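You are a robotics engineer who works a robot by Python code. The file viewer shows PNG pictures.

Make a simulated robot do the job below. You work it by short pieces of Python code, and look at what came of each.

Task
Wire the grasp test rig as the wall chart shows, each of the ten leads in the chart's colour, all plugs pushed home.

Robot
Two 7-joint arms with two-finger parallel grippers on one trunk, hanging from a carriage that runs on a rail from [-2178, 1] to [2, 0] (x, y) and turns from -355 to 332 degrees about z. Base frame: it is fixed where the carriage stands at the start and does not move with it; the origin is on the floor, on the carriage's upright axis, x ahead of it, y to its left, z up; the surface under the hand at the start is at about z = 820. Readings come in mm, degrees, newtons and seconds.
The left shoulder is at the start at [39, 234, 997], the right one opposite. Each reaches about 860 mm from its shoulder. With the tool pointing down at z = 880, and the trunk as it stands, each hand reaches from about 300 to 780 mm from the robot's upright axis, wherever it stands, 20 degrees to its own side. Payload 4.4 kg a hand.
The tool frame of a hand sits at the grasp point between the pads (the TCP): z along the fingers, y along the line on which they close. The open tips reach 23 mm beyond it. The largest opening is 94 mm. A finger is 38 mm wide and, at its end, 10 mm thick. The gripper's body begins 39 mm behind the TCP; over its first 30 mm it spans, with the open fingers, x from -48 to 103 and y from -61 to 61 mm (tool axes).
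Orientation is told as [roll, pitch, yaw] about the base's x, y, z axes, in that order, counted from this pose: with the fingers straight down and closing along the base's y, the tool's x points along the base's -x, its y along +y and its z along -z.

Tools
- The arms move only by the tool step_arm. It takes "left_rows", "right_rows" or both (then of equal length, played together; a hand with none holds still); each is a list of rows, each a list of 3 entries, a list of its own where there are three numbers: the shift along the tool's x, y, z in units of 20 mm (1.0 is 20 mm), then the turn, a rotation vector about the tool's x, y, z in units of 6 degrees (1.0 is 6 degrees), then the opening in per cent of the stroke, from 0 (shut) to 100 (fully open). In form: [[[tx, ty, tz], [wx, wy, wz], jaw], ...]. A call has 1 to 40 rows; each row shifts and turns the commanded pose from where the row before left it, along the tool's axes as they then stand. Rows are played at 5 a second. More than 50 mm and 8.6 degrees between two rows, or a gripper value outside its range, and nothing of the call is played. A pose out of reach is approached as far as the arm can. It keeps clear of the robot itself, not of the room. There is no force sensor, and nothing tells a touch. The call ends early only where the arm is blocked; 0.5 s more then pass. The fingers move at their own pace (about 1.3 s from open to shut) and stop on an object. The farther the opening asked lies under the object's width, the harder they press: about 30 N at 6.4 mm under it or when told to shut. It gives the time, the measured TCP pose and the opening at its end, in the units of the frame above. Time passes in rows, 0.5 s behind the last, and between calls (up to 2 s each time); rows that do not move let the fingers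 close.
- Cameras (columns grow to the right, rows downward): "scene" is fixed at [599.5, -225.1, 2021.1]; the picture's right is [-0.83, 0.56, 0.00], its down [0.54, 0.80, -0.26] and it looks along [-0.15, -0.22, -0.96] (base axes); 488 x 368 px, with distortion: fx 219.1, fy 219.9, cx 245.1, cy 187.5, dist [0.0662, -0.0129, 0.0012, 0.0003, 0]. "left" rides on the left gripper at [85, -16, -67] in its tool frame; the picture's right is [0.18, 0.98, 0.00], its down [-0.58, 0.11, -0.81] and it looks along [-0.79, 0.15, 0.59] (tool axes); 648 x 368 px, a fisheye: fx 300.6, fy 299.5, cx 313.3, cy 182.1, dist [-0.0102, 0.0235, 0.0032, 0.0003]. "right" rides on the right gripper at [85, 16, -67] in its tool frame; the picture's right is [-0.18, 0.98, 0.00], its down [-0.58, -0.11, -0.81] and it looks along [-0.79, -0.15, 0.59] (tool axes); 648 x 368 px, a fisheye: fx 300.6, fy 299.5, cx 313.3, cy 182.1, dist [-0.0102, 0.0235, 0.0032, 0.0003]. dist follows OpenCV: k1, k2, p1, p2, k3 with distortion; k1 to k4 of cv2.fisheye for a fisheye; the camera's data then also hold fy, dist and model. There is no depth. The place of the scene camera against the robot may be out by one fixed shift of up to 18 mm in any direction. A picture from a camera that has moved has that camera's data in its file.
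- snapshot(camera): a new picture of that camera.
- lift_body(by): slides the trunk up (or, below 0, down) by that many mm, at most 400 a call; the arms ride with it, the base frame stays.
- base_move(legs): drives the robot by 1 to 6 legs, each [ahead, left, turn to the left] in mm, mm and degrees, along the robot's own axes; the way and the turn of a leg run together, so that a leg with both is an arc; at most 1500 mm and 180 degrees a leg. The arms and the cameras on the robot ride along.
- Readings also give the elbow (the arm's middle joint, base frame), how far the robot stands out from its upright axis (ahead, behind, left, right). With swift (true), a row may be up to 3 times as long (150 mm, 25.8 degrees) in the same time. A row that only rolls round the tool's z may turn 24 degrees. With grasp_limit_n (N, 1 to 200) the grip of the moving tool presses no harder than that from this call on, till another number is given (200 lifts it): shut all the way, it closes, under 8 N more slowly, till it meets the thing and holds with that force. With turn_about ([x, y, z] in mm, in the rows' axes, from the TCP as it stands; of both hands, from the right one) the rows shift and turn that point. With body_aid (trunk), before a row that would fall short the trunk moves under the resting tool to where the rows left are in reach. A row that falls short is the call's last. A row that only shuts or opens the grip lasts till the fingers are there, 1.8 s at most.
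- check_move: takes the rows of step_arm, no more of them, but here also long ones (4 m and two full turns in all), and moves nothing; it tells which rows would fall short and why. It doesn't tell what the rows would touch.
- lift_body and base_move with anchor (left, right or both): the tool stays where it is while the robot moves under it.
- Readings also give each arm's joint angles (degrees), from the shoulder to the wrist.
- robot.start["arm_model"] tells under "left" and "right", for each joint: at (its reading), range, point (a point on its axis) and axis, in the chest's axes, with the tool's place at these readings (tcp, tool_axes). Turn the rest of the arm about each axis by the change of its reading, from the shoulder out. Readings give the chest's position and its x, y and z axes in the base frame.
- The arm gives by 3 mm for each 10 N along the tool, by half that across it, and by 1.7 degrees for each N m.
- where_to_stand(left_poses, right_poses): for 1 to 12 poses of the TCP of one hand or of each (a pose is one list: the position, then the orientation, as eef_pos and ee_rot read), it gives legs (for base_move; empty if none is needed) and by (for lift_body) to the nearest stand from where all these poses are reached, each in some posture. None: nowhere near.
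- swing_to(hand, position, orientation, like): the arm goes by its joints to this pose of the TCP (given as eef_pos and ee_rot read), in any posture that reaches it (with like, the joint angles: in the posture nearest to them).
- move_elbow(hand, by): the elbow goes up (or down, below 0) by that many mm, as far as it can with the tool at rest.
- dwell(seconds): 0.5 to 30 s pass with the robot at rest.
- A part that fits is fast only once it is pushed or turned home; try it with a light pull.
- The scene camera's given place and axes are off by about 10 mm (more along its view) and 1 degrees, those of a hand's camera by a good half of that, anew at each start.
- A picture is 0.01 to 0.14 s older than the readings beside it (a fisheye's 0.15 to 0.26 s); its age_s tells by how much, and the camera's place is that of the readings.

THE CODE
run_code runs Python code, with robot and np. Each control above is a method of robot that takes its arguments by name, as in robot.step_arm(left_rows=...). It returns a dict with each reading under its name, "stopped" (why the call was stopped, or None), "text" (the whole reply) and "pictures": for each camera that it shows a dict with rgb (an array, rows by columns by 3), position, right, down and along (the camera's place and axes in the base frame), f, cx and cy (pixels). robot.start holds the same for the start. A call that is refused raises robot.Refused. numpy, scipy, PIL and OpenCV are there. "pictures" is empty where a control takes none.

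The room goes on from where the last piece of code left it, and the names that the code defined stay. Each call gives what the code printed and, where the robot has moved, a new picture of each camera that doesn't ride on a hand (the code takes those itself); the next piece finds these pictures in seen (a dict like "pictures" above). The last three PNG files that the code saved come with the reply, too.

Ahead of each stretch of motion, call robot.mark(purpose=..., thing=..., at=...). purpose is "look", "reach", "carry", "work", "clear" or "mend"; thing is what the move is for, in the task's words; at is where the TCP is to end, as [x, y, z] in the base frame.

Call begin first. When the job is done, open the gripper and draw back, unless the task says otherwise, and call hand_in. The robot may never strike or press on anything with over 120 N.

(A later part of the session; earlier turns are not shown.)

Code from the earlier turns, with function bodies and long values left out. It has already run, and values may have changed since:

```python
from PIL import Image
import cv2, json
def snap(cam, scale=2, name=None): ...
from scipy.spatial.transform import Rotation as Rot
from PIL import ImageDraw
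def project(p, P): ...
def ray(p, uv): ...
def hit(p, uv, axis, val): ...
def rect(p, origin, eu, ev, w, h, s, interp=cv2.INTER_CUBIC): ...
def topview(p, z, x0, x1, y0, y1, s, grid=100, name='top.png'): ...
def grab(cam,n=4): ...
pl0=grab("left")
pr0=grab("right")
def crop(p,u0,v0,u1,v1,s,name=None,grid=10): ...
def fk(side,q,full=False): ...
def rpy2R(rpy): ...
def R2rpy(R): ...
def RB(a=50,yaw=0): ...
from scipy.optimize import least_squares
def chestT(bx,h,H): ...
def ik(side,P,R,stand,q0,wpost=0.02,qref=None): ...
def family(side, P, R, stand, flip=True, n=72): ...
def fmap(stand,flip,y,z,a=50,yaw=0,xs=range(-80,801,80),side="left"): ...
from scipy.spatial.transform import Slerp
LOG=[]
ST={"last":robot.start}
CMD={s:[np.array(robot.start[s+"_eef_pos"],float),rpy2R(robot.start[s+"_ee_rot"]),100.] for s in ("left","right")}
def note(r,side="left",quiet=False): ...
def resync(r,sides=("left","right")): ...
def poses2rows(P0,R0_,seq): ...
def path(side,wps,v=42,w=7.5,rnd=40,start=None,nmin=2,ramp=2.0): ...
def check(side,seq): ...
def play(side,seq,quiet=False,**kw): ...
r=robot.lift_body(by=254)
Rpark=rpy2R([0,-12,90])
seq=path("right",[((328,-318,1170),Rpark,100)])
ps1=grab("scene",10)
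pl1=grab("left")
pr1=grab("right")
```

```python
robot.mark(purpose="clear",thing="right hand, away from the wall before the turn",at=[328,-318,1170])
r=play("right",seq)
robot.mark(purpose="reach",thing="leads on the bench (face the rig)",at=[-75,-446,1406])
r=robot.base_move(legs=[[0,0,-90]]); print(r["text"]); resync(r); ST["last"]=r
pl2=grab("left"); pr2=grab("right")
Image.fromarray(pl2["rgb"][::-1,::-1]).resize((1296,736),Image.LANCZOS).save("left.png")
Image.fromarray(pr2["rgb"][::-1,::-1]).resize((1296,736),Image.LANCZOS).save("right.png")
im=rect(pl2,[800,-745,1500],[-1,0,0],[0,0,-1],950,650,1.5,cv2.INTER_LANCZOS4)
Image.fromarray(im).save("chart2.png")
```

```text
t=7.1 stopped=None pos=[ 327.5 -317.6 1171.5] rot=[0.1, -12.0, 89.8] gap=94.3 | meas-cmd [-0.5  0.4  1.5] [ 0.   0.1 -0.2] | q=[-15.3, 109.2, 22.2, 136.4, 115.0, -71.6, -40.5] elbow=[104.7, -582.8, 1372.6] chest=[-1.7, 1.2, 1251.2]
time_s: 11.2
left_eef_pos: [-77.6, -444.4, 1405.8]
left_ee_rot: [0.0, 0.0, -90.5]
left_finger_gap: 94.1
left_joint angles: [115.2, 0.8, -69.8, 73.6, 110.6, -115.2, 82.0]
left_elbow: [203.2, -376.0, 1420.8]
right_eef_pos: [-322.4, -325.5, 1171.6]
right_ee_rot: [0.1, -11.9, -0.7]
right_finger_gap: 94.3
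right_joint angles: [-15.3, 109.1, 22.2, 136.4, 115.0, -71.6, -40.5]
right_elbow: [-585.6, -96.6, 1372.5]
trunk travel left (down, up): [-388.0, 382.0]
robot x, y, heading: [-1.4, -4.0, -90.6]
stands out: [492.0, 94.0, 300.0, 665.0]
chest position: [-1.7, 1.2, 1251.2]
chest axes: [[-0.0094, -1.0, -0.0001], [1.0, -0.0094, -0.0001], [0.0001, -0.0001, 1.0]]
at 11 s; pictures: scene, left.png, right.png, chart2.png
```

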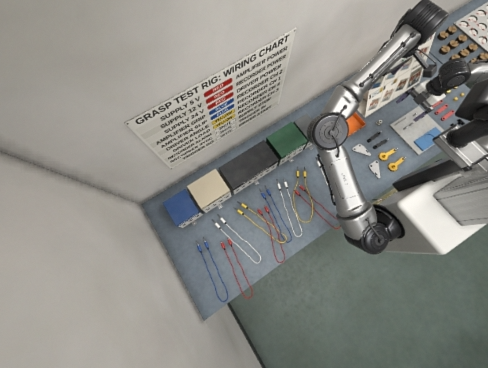

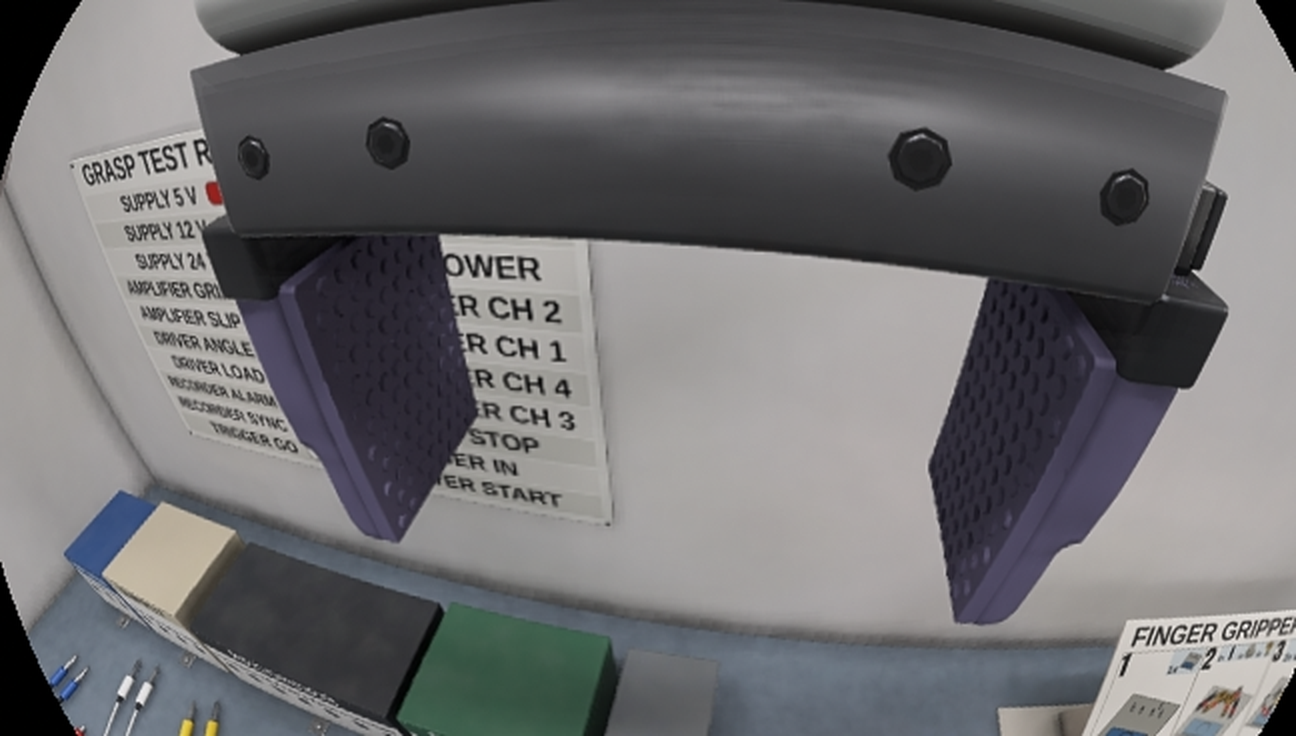

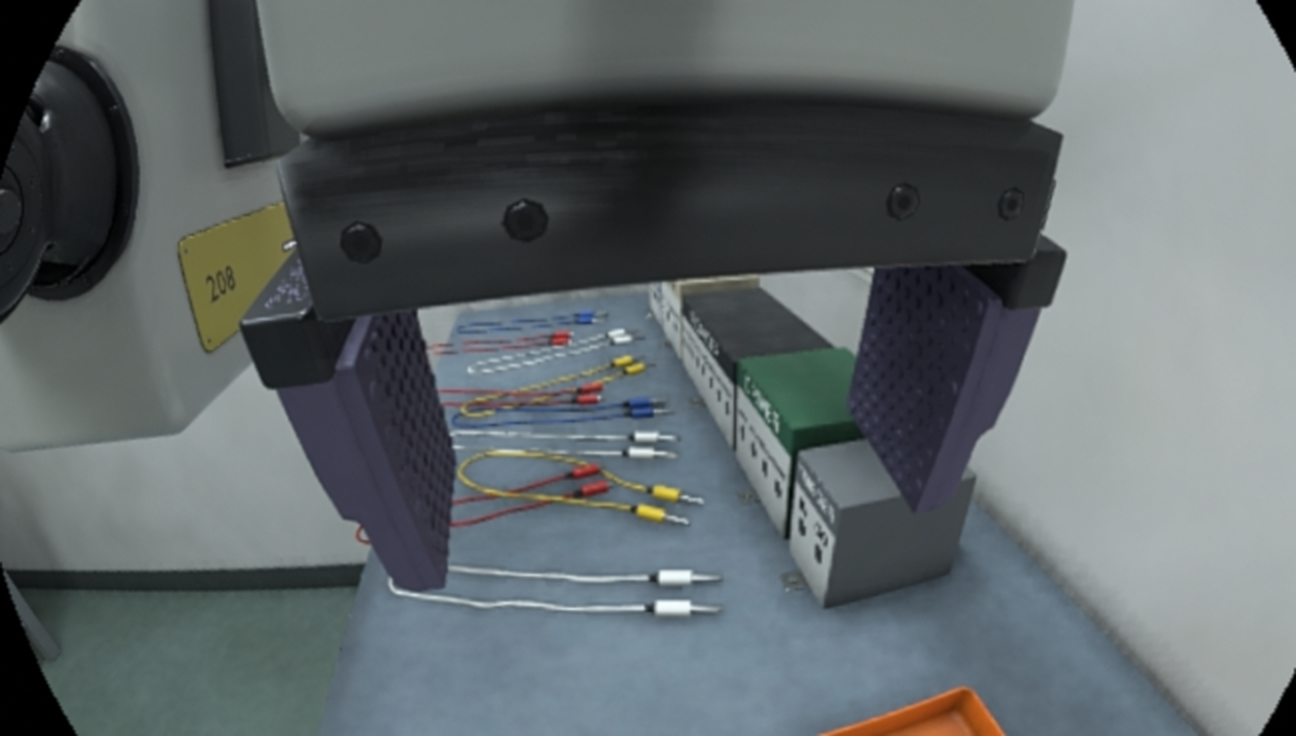

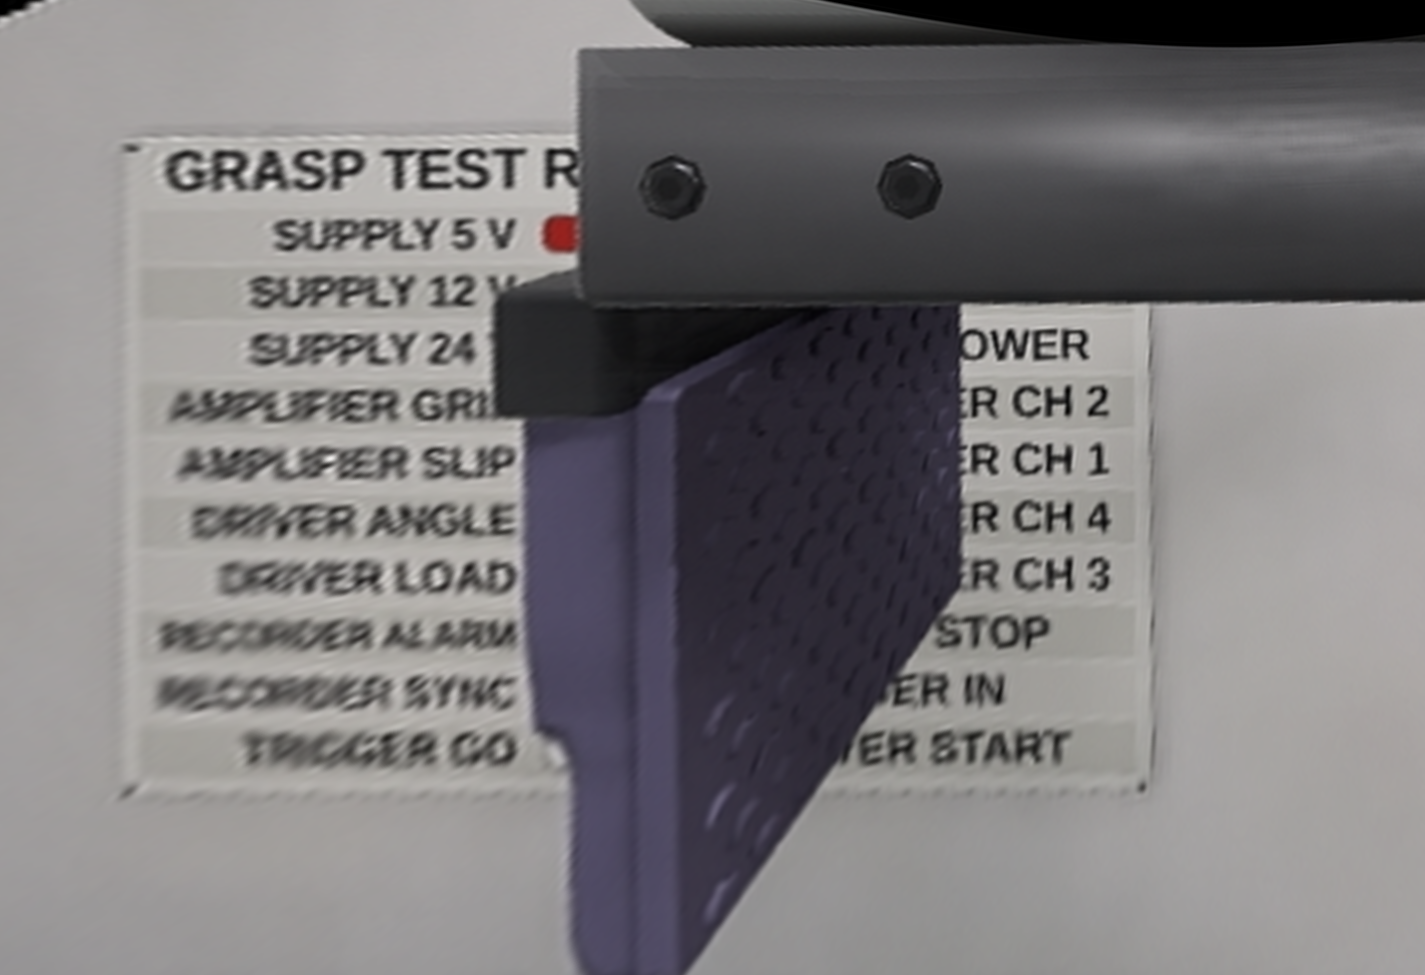

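```python
def Rmid(t): return Rot.from_euler("x",-50*t,degrees=True).as_matrix()@rpy2R([0,0,-90.5-179.5*t])
print(np.abs(Rmid(1)-RB(50)).max())
P0=CMD["left"][0]; P1=np.array([0,-335,1060.])
wps=[(P0+(P1-P0)*t,Rmid(t),100-65*t) for t in np.linspace(0,1,9)[1:]]
seq=path("left",wps,w=8,rnd=0)
print(len(seq),check("left",seq))
seq2=seq+path("left",[((-55,-360,850),RB(50,-12),35)],start=seq[-1])
print(len(seq2),check("left",seq2))
```

```text
2.220446049250313e-16
26 every row is in reach
34 every row is in reach
at 11 s; pictures: scene
```

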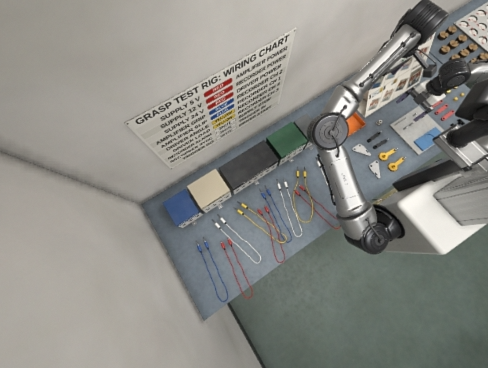

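```python
P1=np.array([-10,-365,1050.])
wps=[(P0+(P1-P0)*t,Rmid(t),100-68*t) for t in np.linspace(0,1,9)[1:]]
seq=path("left",wps,w=8,rnd=0)
print(len(seq),check("left",seq))
robot.mark(purpose="reach",thing="white lead, first plug",at=[float(v) for v in P1])
r=play("left",seq)
pl3=grab("left"); pr3=grab("right")
def show(p,name,flip=False,s=2):
    a=p["rgb"][::-1,::-1] if flip else p["rgb"]
    Image.fromarray(a).resize((a.shape[1]*s,a.shape[0]*s),Image.LANCZOS).save(name)
show(pl3,"left.png"); show(pr3,"right.png",True)
Image.fromarray(rect(pl3,[500,-505,980],[-1,0,0],[0,0,-1],650,180,2.4,cv2.INTER_LANCZOS4)).save("panel.png")
```

```text
26 every row is in reach
t=16.8 stopped=None pos=[  -9.  -363.2 1050.5] rot=[0.2, 50.1, 90.2] gap=30.0 | meas-cmd [1.  1.8 0.5] [-0.1  0.1  0. ] | q=[109.4, -2.1, -123.9, 135.3, 46.6, -92.3, -33.4] elbow=[191.0, -398.7, 1358.0] chest=[-1.5, 1.1, 1251.7]
at 17 s; pictures: scene, left.png, right.png, panel.png
```

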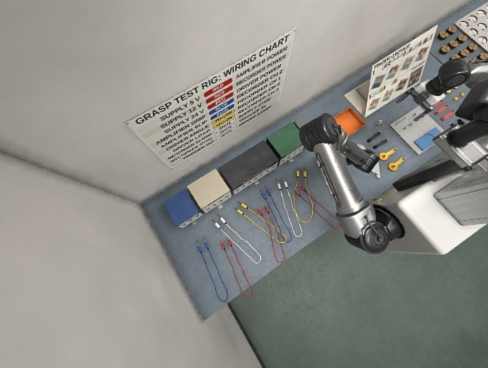

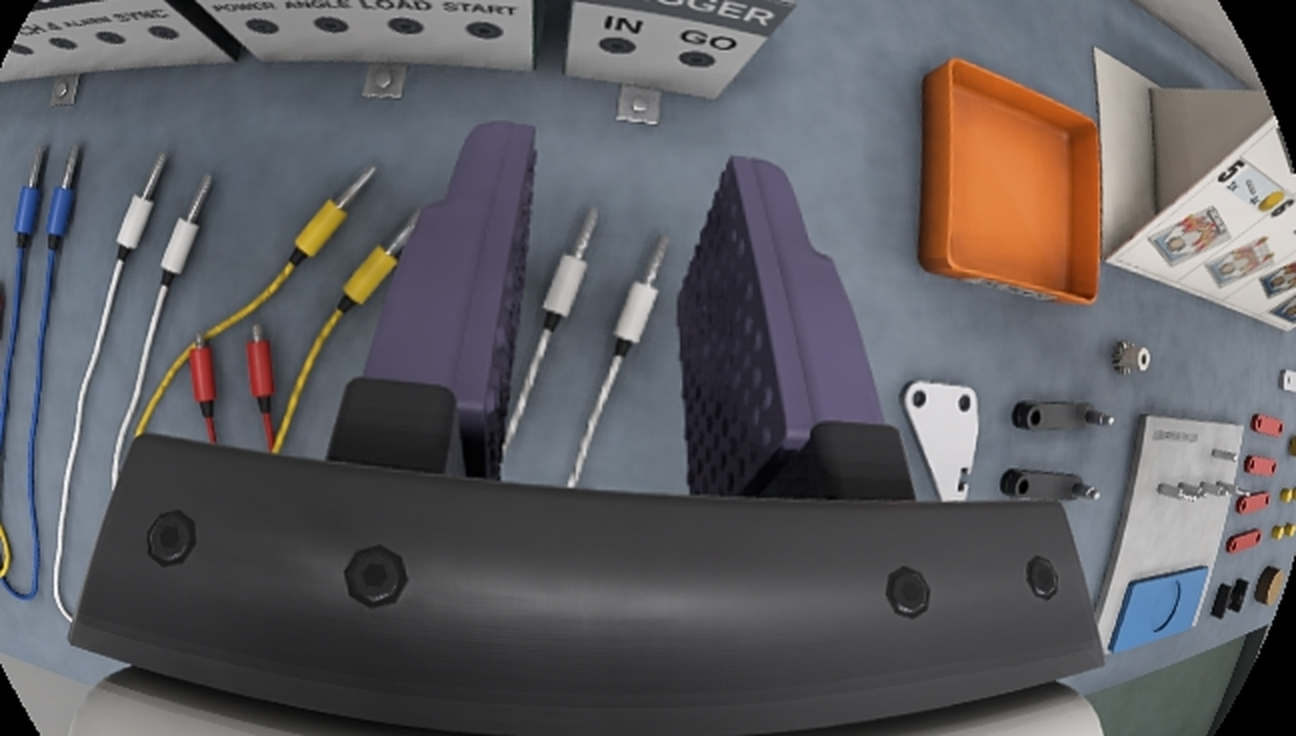

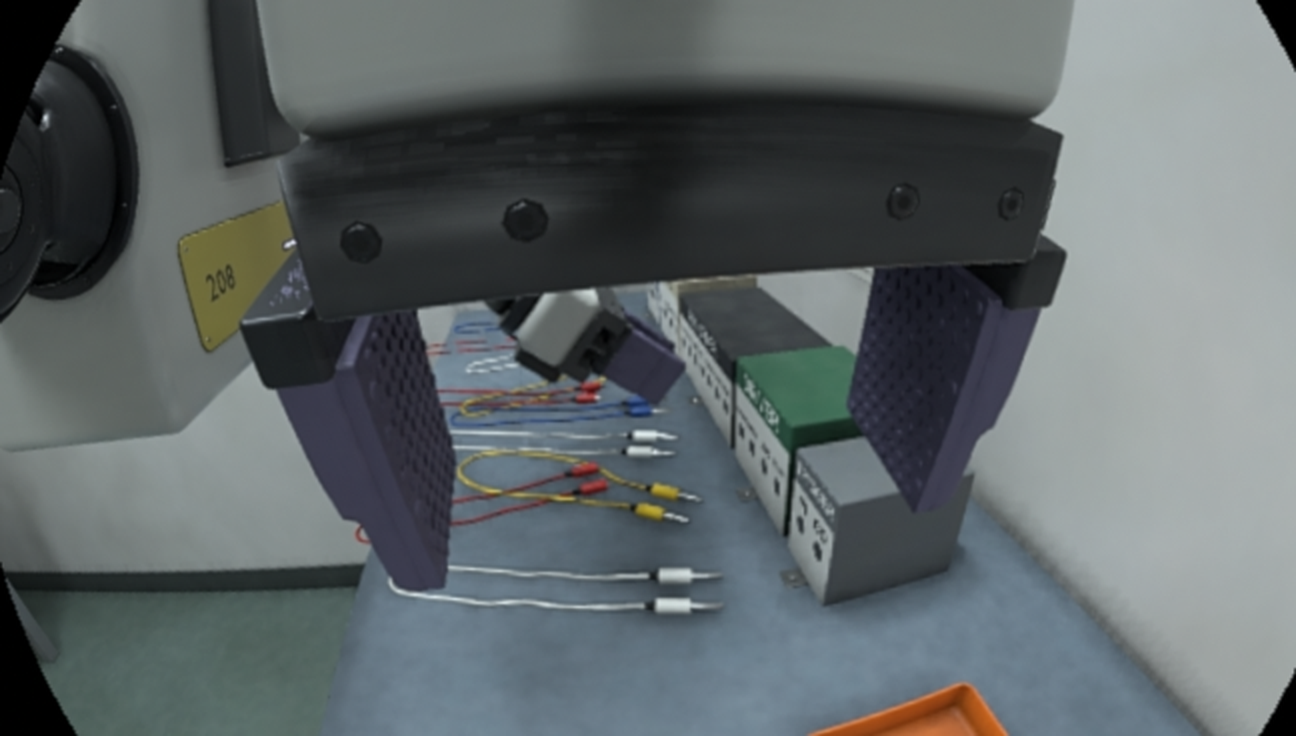

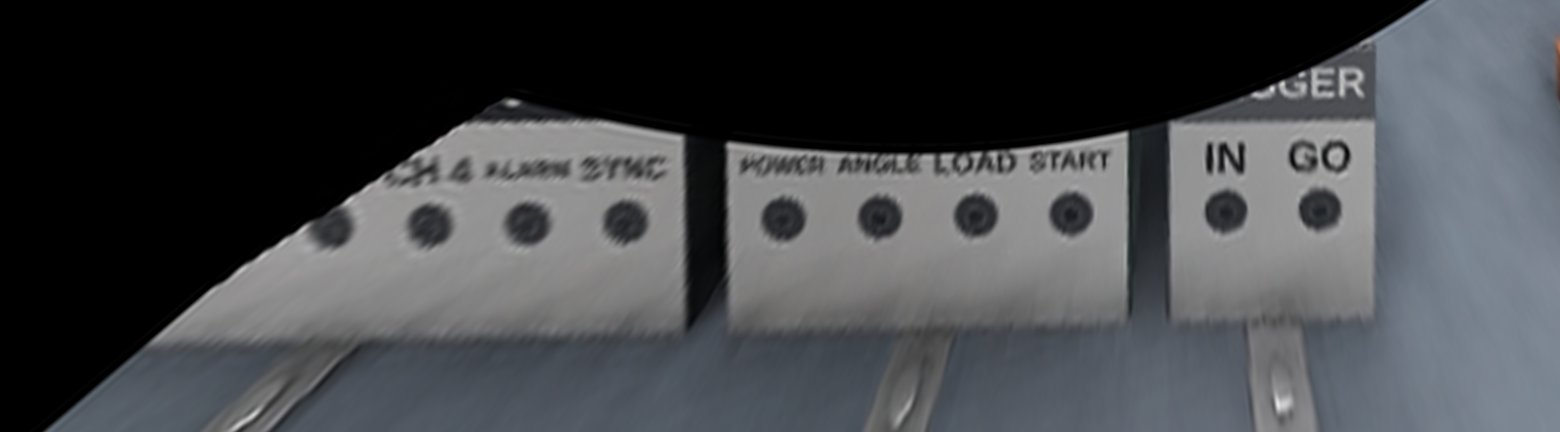

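```python
def montage(ims,cols,name):
    w=max(i.width for i in ims); h=max(i.height for i in ims); rows=(len(ims)+cols-1)//cols
    I=Image.new("RGB",(w*cols,h*rows))
    for k,i in enumerate(ims): I.paste(i,((k%cols)*w,(k//cols)*h))
    I.save(name); return I
def bright(p,g=0.6):
    q=dict(p); q["rgb"]=(255*(p["rgb"]/255.)**g).astype(np.uint8); return q
a=bright(pl2); b=bright(pl3)
montage([crop(a,140,45,200,145,7),crop(a,400,85,460,185,7),crop(b,225,50,285,150,7),crop(b,330,70,390,170,7)],4,"a.png")
montage([crop(a,70,160,170,240,7),crop(a,420,190,520,260,7),crop(b,190,175,290,250,7),crop(b,335,190,435,260,7)],2,"b.png")
```

```text
at 17 s; pictures: a.png, b.png
```

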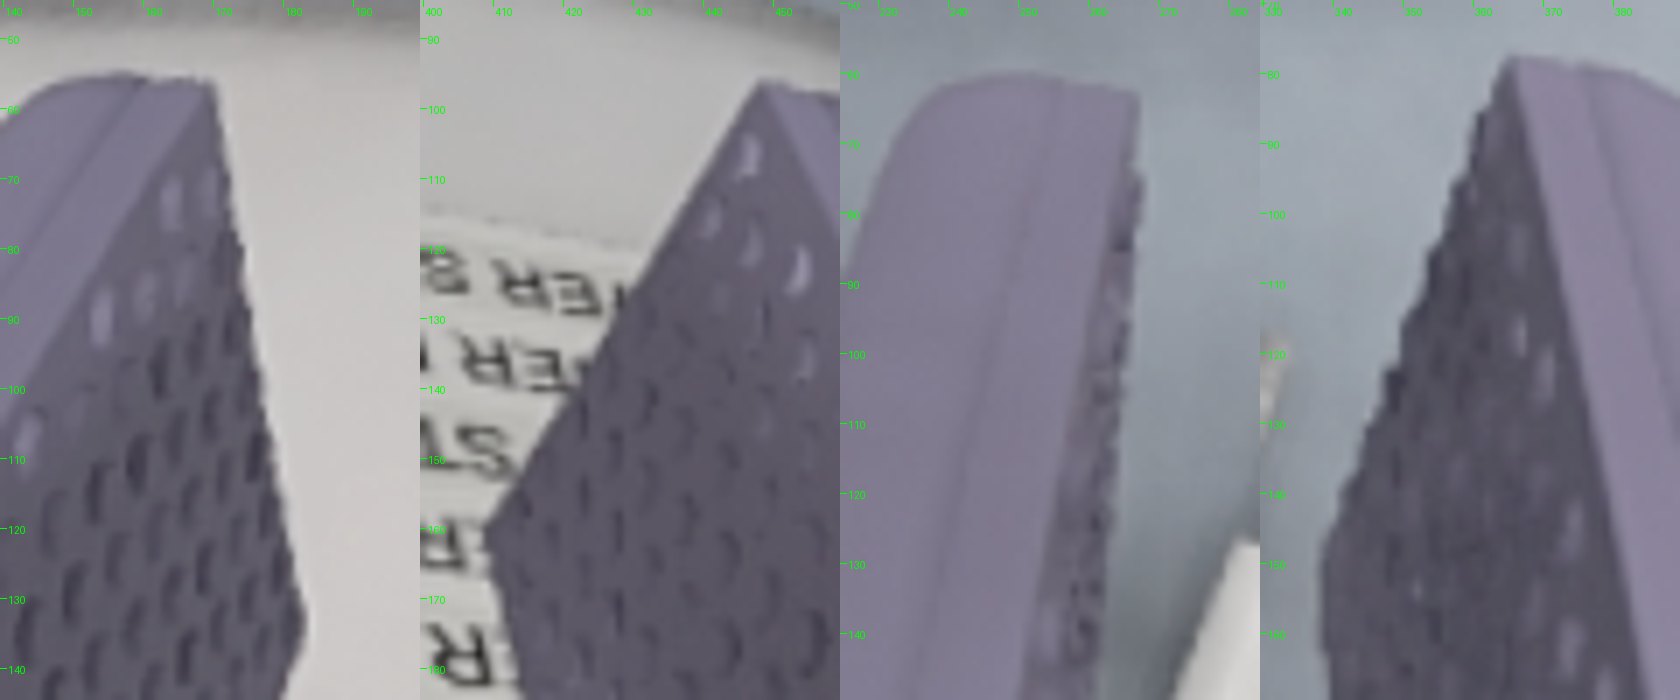

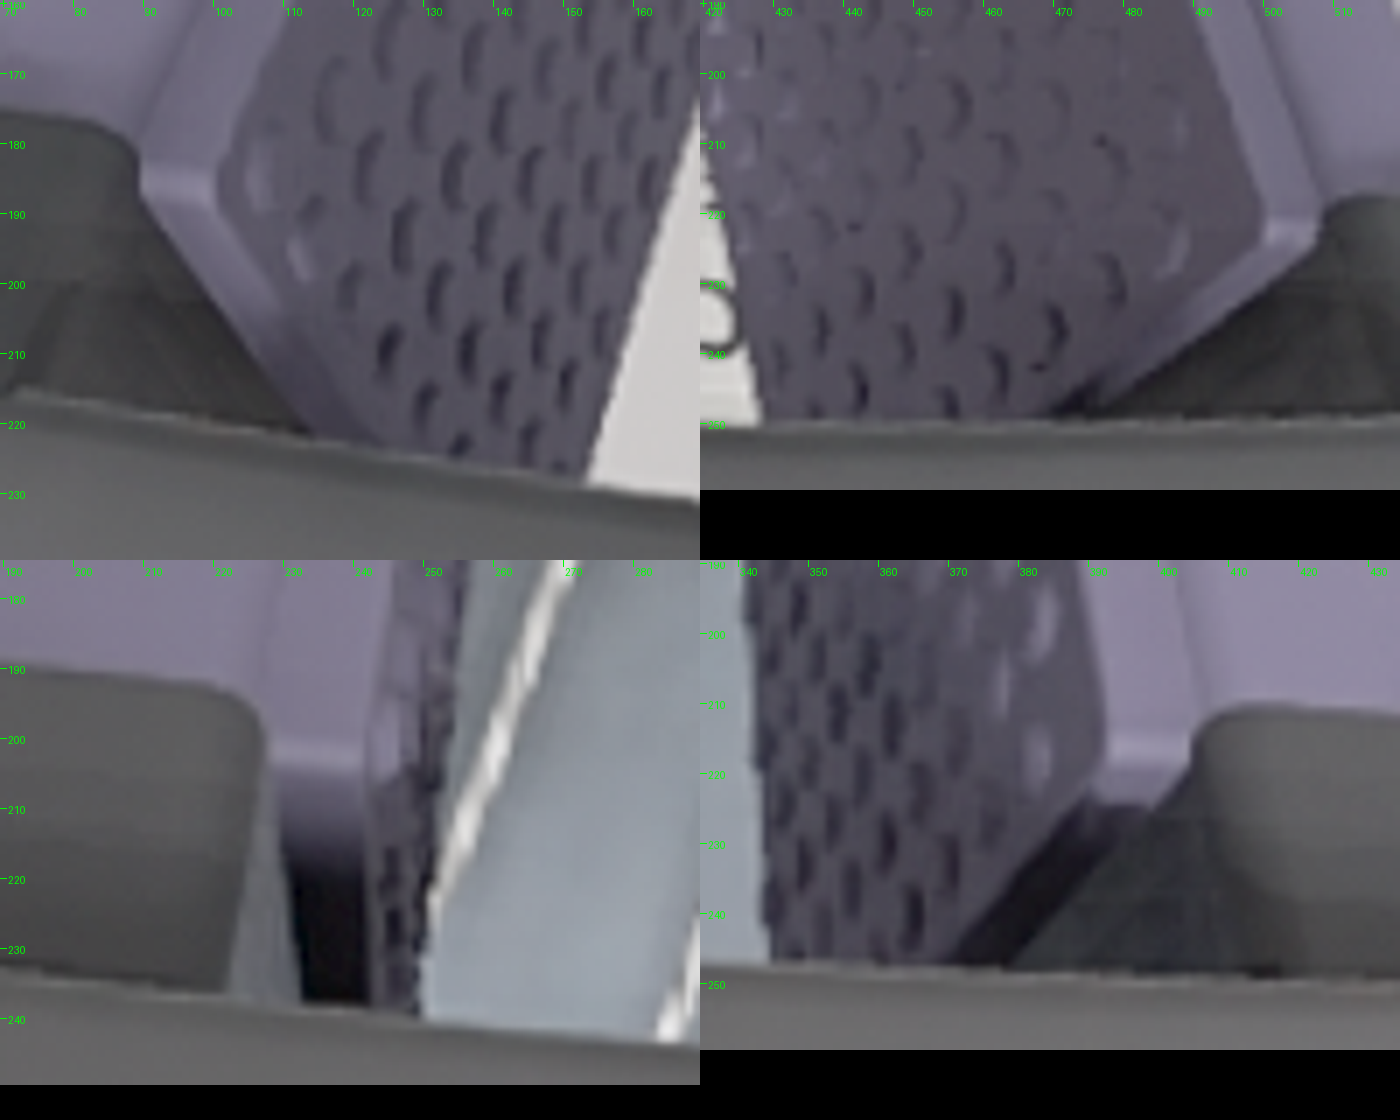

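```python
def camR(p): return np.stack([p["right"],p["down"],p["along"]],1)
def orth(M):
    u,_,vt=np.linalg.svd(M); return u@vt
# nominal camera-in-tool from pictures & readings
obs=[(pl0,[442.6,-72.0,1152.2],[0.1,0,0]),(pl1,[443.3,-72.8,1406.7],[0.1,0,0]),(pl2,[-77.6,-444.4,1405.8],[0,0,-90.5]),(pl3,[-9,-363.2,1050.5],[0.2,50.1,90.2])]
Ms=[];ts=[]
for p,P,e in obs:
    R=rpy2R(e); Ms.append(R.T@camR(p)); ts.append(R.T@(p["position"]-P))
print(np.round(ts,1)); RCn=orth(np.mean(Ms,0)); print(RCn.round(4)); tCn=np.array([85,-16,-67.])
def mk(p,pos,R):
    q=dict(p); q["position"]=np.array(pos,float); q["right"],q["down"],q["along"]=R[:,0],R[:,1],R[:,2]; return q
FO=[(94.1,-1,"n",(170.1,55.9)),(94.1,-1,"f",(183.4,134.5)),(94.1,1,"n",(448.1,95.8)),(94.1,1,"f",(408.5,160.2)),(94.1,-1,"b",(100.4,186.4)),(94.1,1,"b",(500.1,222.6)),
    (30.,-1,"n",(267.4,62.5)),(30.,1,"n",(364.9,77.4)),(30.,1,"f",(337.9,149.5)),(30.,-1,"b",(241.2,202.6)),(30.,1,"b",(392.4,216.2))]
SO=[(-1,0,(85.2,268.8)),(-1,1,(187.7,287.7)),(1,1,(453.7,295.7)),(1,0,(520.7,288.7))]
def fres(dt,dr,g,pic=pl3):
    # g: half width, tip z, base z, extra gap, screw x, z, y0,y1
    c=mk(pic,tCn+dt,RCn@Rot.from_rotvec(np.radians(dr)).as_matrix()); out=[]
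    for gap,s,k,uv in FO:
        P={"n":(g[0],g[1]),"f":(-g[0],g[1]),"b":(g[0],g[2])}[k]
        out+=list((project(c,[P[0],s*(gap/2+g[3]),P[1]])[0]-uv)/0.5)
    for s,k,uv in SO:
        out+=list((project(c,[g[4],s*g[6+k],g[5]])[0]-uv)/0.5)
    return np.r_[out,(g[0]-18.7)/0.7,(g[1]-22.7)/0.7,(g[5]+47)/10]
def f(x): return np.r_[fres(x[:3],x[3:6],x[6:]),x[:3]/6,x[3:6]/0.7]
s=least_squares(f,np.r_[np.zeros(6),19,23,-23,0.5,33,-47,48,25]); print(s.x.round(2),s.fun.round(1))
print(np.sqrt(np.diag(np.linalg.inv(s.jac.T@s.jac))).round(2))
XF=s.x
```

```text
[[ 84.1 -16.6 -67.7]
 [ 85.5 -16.1 -67.8]
 [ 85.3 -17.5 -68.6]
 [ 86.8 -15.9 -67. ]]
[[ 1.835e-01 -5.813e-01 -7.927e-01]
 [ 9.830e-01  1.090e-01  1.477e-01]
 [ 5.000e-04 -8.063e-01  5.915e-01]]
[-15.24   5.15   7.82  -0.57  -0.09   0.4   18.48  22.6  -28.6    0.84
  26.89 -48.89  38.95  21.35] [ 0.5  0.1  0.1 -0.5 -0.2  0.1  0.2 -0.8 -0.7 -0.2 -0.7 -0.3 -0.5  0.1
  0.  -0.7  0.7  1.7  0.5  0.7  0.1 -0.3  0.1 -0.4 -0.   0.2  0.1  0.4
 -0.1 -0.2 -0.3 -0.1 -0.2 -2.5  0.9  1.3 -0.8 -0.1  0.6]
[0.33 0.16 0.8  0.2  0.1  0.06 0.13 0.69 0.73 0.1  0.42 0.75 0.34 0.2 ]
at 17 s; pictures: none, as the robot has not moved
```

```python
CAL={"left":[XF[:3].copy(),XF[3:6].copy()],"right":[np.zeros(3),np.zeros(3)]}
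RCr=orth(np.diag([1,-1,1.])@RCn@np.diag([-1,1,1.])); tCr=np.array([85,16,-67.])
NOM={"left":(tCn,RCn),"right":(tCr,RCr)}
def toolpose(p,side="left"):
    t,Rn=NOM[side]; R=orth(camR(p))@Rn.T
    return p["position"]-R@t,R
def cal(p,side="left",dt=None,dr=None,pose=None):
    if dt is None: dt,dr=CAL[side]
    P,R=pose or toolpose(p,side); t,Rn=NOM[side]
    return mk(p,P+R@(t+dt),R@Rn@Rot.from_rotvec(np.radians(dr)).as_matrix())
PL={"bA1":(798,-362),"bA2":(760,-355),"rA1":(690,-308),"rA2":(650,-298),"wA1":(658,-408),"wA2":(620,-413),"yA1":(517,-400),"yA2":(480,-415),"rB1":(427,-338),"rB2":(388,-328),"bB1":(357,-402),"bB2":(322,-400),"wB1":(252,-396),"wB2":(213,-380),"rC1":(191,-308),"rC2":(151,-317),"yB1":(120,-395),"yB2":(87,-370),"wC1":(-17,-372),"wC2":(-56,-362)}
def colness(rgb,c):
    a=rgb.astype(float); R,G,B=a[...,0],a[...,1],a[...,2]; S=R+G+B+30
    if c=="r": return (R-np.maximum(G,B))/S
    if c=="y": return (np.minimum(R,G)-B)/S
    if c=="b": return (B-R)/S
    return np.minimum(np.minimum(R,G),B)/255
ims=[]
for p,sd in ((pl0,"left"),(pl1,"left"),(pl2,"left"),(pl3,"left"),(pr0,"right"),(pr1,"right"),(pr3,"right")):
    ims.append(topview(cal(p,sd),828,-120,860,-530,-270,0.9,grid=50,name=None))
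montage(ims,2,"a.png")
```

```text
at 17 s; pictures: a.png
```

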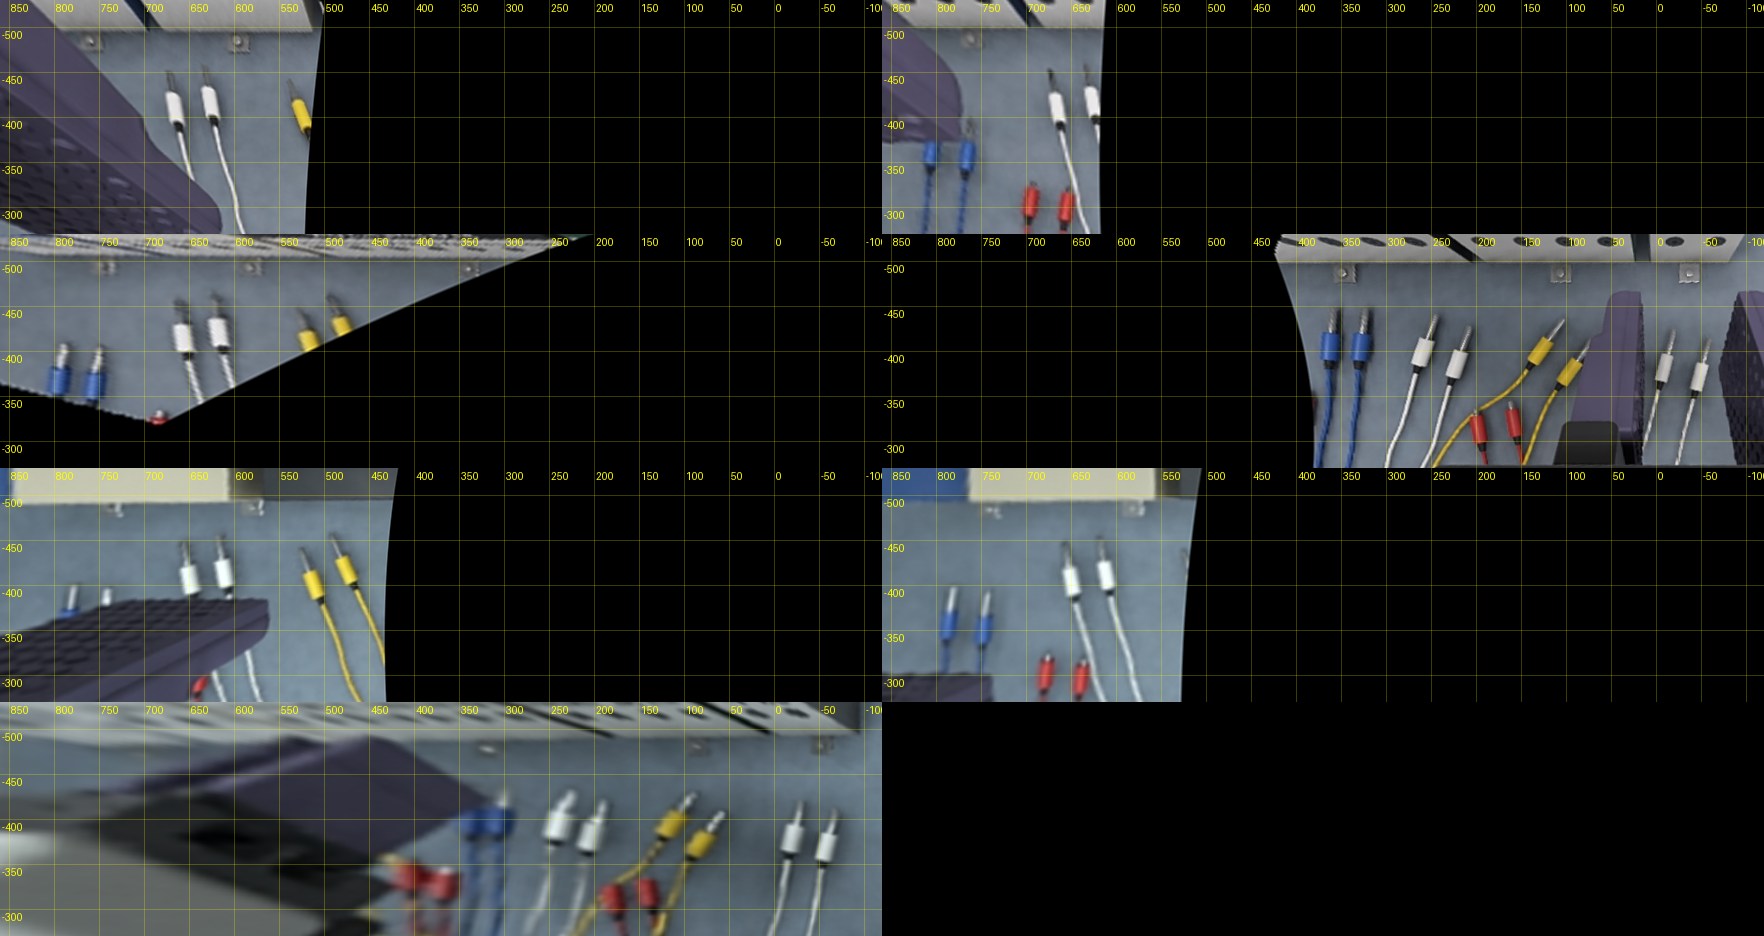

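```python
pl3=grab("left",8)
montage([crop(pl3,80,70,220,230,6),crop(pl3,250,90,350,200,8)],2,"a.png")
montage([crop(pr1,360,20,470,100,8),crop(pl1,130,0,230,80,8)],2,"b.png")
crop(pl3,90,0,400,70,5,"c.png")
```

```text
at 17 s; pictures: a.png, b.png, c.png
```

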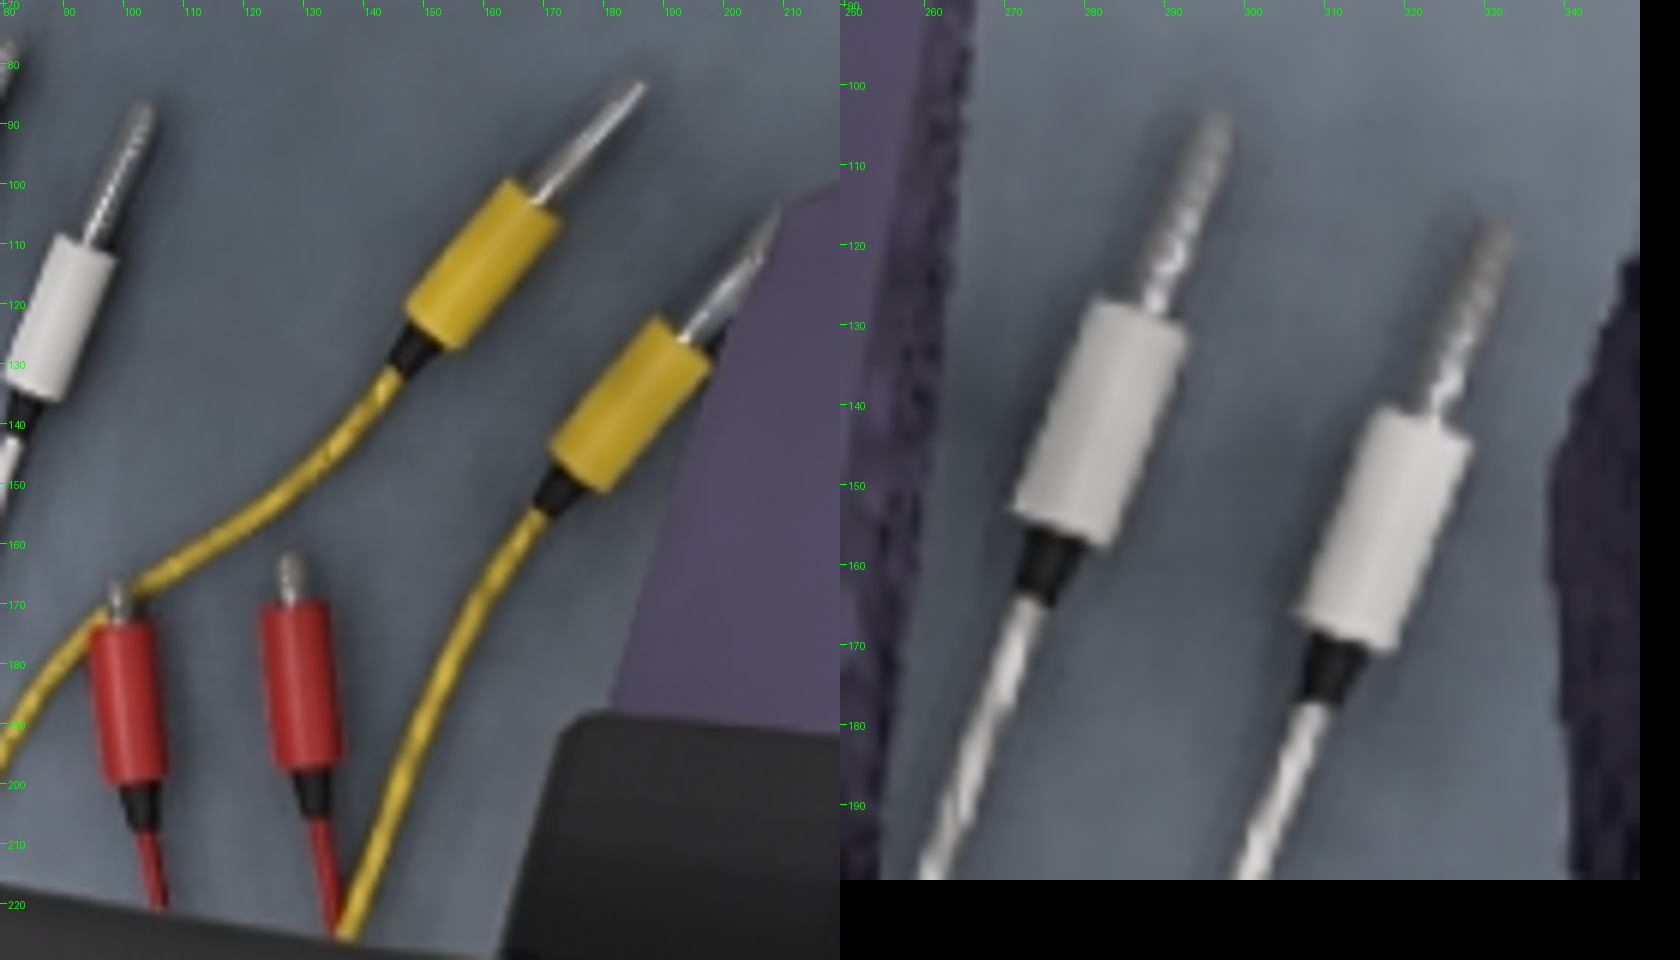

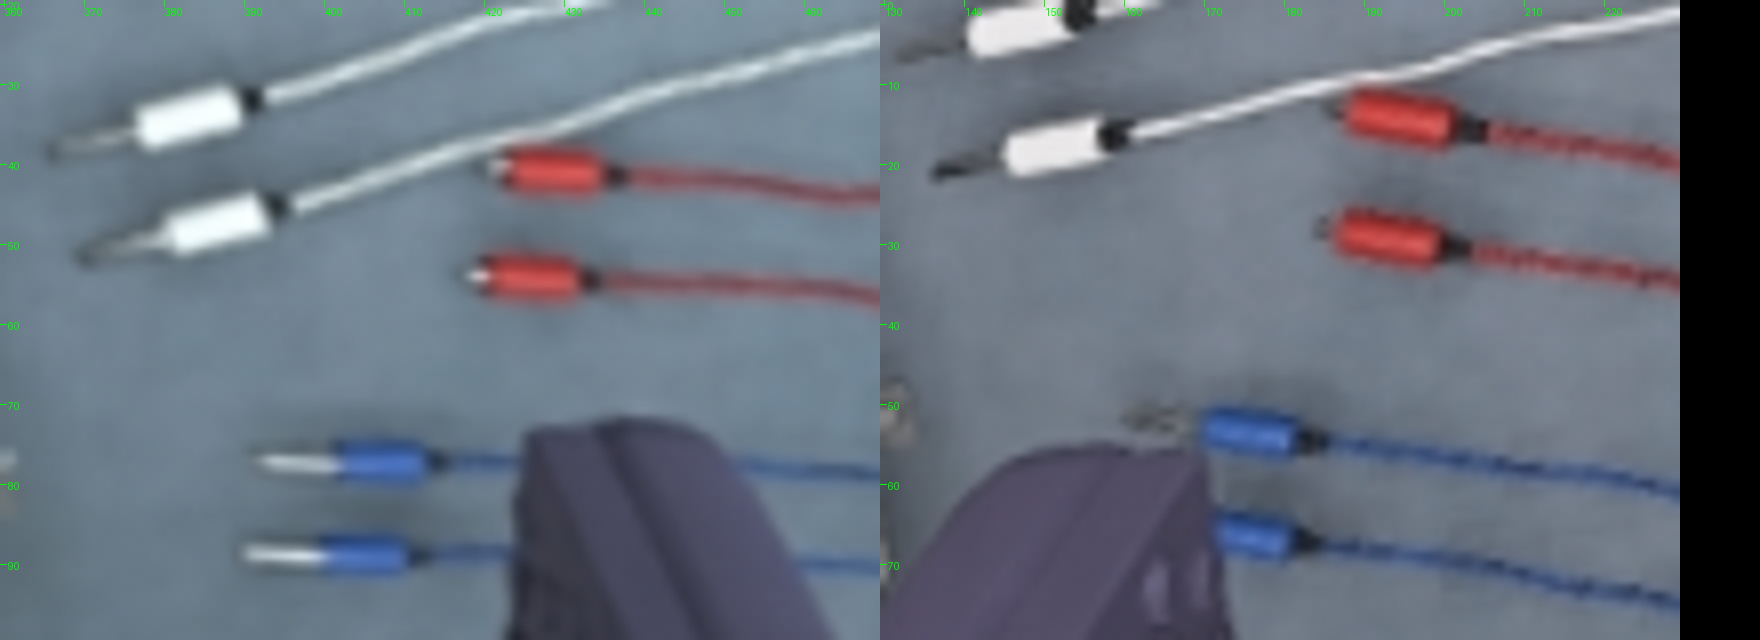

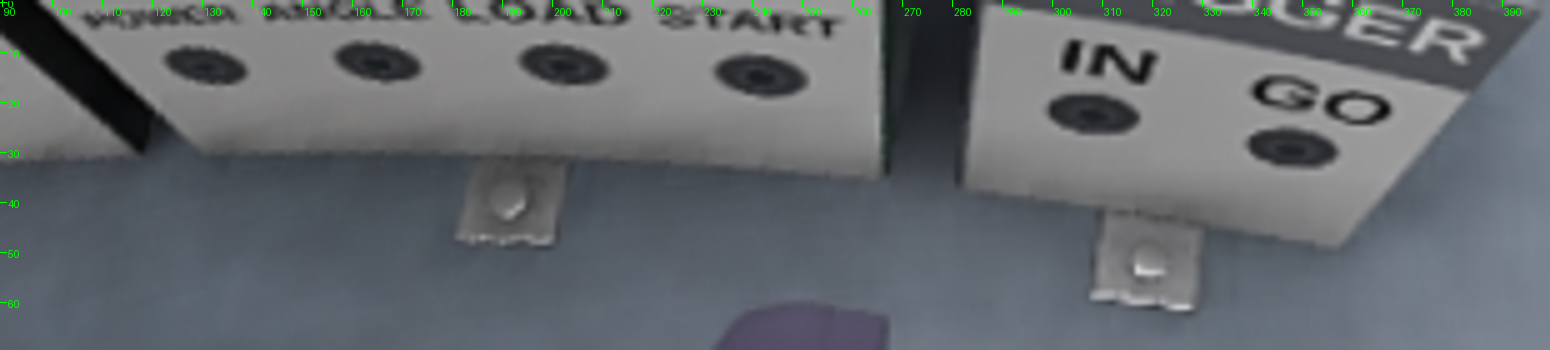

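```python
from scipy import ndimage as ndi
def blob(p,uv,c,rad,U=4,open_px=None,dbg=False):
    u0=int(round(uv[0]))-rad; v0=int(round(uv[1]))-rad; n=2*rad+1
    H,W=p["rgb"].shape[:2]
    pad=np.pad(p["rgb"],((80,80),(80,80),(0,0)),mode="edge")
    if not(0<=uv[0]<W and 0<=uv[1]<H): return None
    roi=pad[v0+80:v0+80+n,u0+80:u0+80+n]
    roi=cv2.resize(roi,(n*U,n*U),interpolation=cv2.INTER_CUBIC)
    g=colness(roi,c) if c!="k" else -roi.astype(float).mean(2)/255
    g=ndi.gaussian_filter(g,1)
    m=n*U//2; w=max(2,int(rad*U*0.45))
    ctr=ndi.gaussian_filter(g,U*0.8)[m-w:m+w,m-w:m+w]
    hi=ctr.max() if c!="k" else np.percentile(ctr,85); lo=np.median(g)
    mask=g>lo+(hi-lo)*(0.45 if c!="k" else .5)
    if open_px:
        k=int(open_px*U)|1; mask=cv2.morphologyEx(mask.astype(np.uint8),cv2.MORPH_OPEN,cv2.getStructuringElement(cv2.MORPH_ELLIPSE,(k,k)))>0
    lab,nl=ndi.label(mask)
    if nl==0: return None
    cs=np.array(ndi.center_of_mass(mask,lab,range(1,nl+1))); i=np.argmin(np.hypot(*(cs-m).T))
    mk_=ndi.binary_fill_holes(lab==i+1); ys,xs=np.nonzero(mk_)
    us=(xs+.5)/U-.5+u0; vs=(ys+.5)/U-.5+v0
    edge=us.min()<0.5 or vs.min()<0.3 or us.max()>W-1.5 or xs.min()==0 or ys.min()==0 or xs.max()==n*U-1 or ys.max()==n*U-1
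    return dict(uv=np.array([us.mean(),vs.mean()]),area=len(xs)/U/U,edge=edge,pts=np.c_[us,vs],roi=roi,mask=mk_)
PIC={"l0":(pl0,"left"),"l1":(pl1,"left"),"l2":(pl2,"left"),"l3":(pl3,"left"),"r0":(pr0,"right"),"r1":(pr1,"right"),"r3":(pr3,"right")}
vis={"l0":"wA1 wA2","l1":"wA1 rA1 rA2 bA2","l2":"wA1 wA2 bA2 bA1","l3":"bB1 bB2 wB1 wB2 yB1 yB2 rC1 rC2 wC1 wC2","r0":"yA1 yA2 wA1 wA2","r1":"wA1 wA2 rA1 rA2 bA1 bA2","r3":"wC1 wC2 yB1 yB2 rC1 rC2 wB1 wB2"}
off={"l0":(7,0),"l1":(7,2),"l2":(-4,-8),"l3":(8,-5),"r0":(-5,0),"r1":(-11,2),"r3":(-12,-2)}
OBS=[];ims=[]
for k,(p,sd) in PIC.items():
    c=cal(p,sd)
    for n in vis[k].split():
        P=np.array([PL[n][0]+off[k][0],PL[n][1]+off[k][1],828]); uv=project(c,P)[0]; sc=300/np.linalg.norm(P-c["position"])
        b=blob(p,uv,n[0],int(26*sc)+2,open_px=6.5*sc)
        if b is None: print(k,n,"none"); continue
        im=b["roi"].copy(); im[b["mask"]^ndi.binary_erosion(b["mask"])]=(0,255,0)
        I=Image.fromarray(im).resize((160,160)); ImageDraw.Draw(I).text((2,2),k+" "+n+(" E" if b["edge"] else ""),fill=(255,255,0)); ims.append(I)
        if not b["edge"]: OBS.append((k,n,b["uv"],0.5))
SOCK=["A.POWER","A.GRIP","A.SLIP","S.5V","S.12V","S.24V","S.STOP","R.POWER","R.CH1","R.CH2","R.CH3","R.CH4","R.ALARM","R.SYNC","D.POWER","D.ANGLE","D.LOAD","D.START","T.IN","T.GO"]
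sg={"l0":{"S.STOP":(18.7,32.6),"S.24V":(28,54),"S.12V":(37,74),"S.5V":(45.5,92),"A.SLIP":(59,119),"A.GRIP":(67,133.5)},
    "l1":{"S.12V":(106,9),"S.5V":(109.5,24),"A.SLIP":(115,47.5),"A.GRIP":(118,61),"A.POWER":(122,73.5)},
    "l3":{"R.CH4":(31,21.5),"R.ALARM":(55.5,18.5),"R.SYNC":(81,16),"D.POWER":(130.7,12.5),"D.ANGLE":(165,11.8),"D.LOAD":(202.3,12.5),"D.START":(241.8,14.7),"T.IN":(308,22.4),"T.GO":(348,29)},
    "r3":{"T.IN":(647-400,367-261),"T.GO":(647-408.5,367-275)}}
for k,d in sg.items():
    for n,uv in d.items():
        b=blob(PIC[k][0],uv,"k",{"l0":8,"l1":6,"l3":12,"r3":7}[k],open_px=2)
        im=b["roi"].copy(); im[b["mask"]^ndi.binary_erosion(b["mask"])]=(0,255,0)
        I=Image.fromarray(im).resize((160,160)); ImageDraw.Draw(I).text((2,2),k+" "+n+(" E" if b["edge"] else ""),fill=(255,255,0)); ims.append(I)
        if not b["edge"]: OBS.append((k,n,b["uv"],0.25))
montage(ims,10,"a.png")
```

```text
at 17 s; pictures: a.png
```

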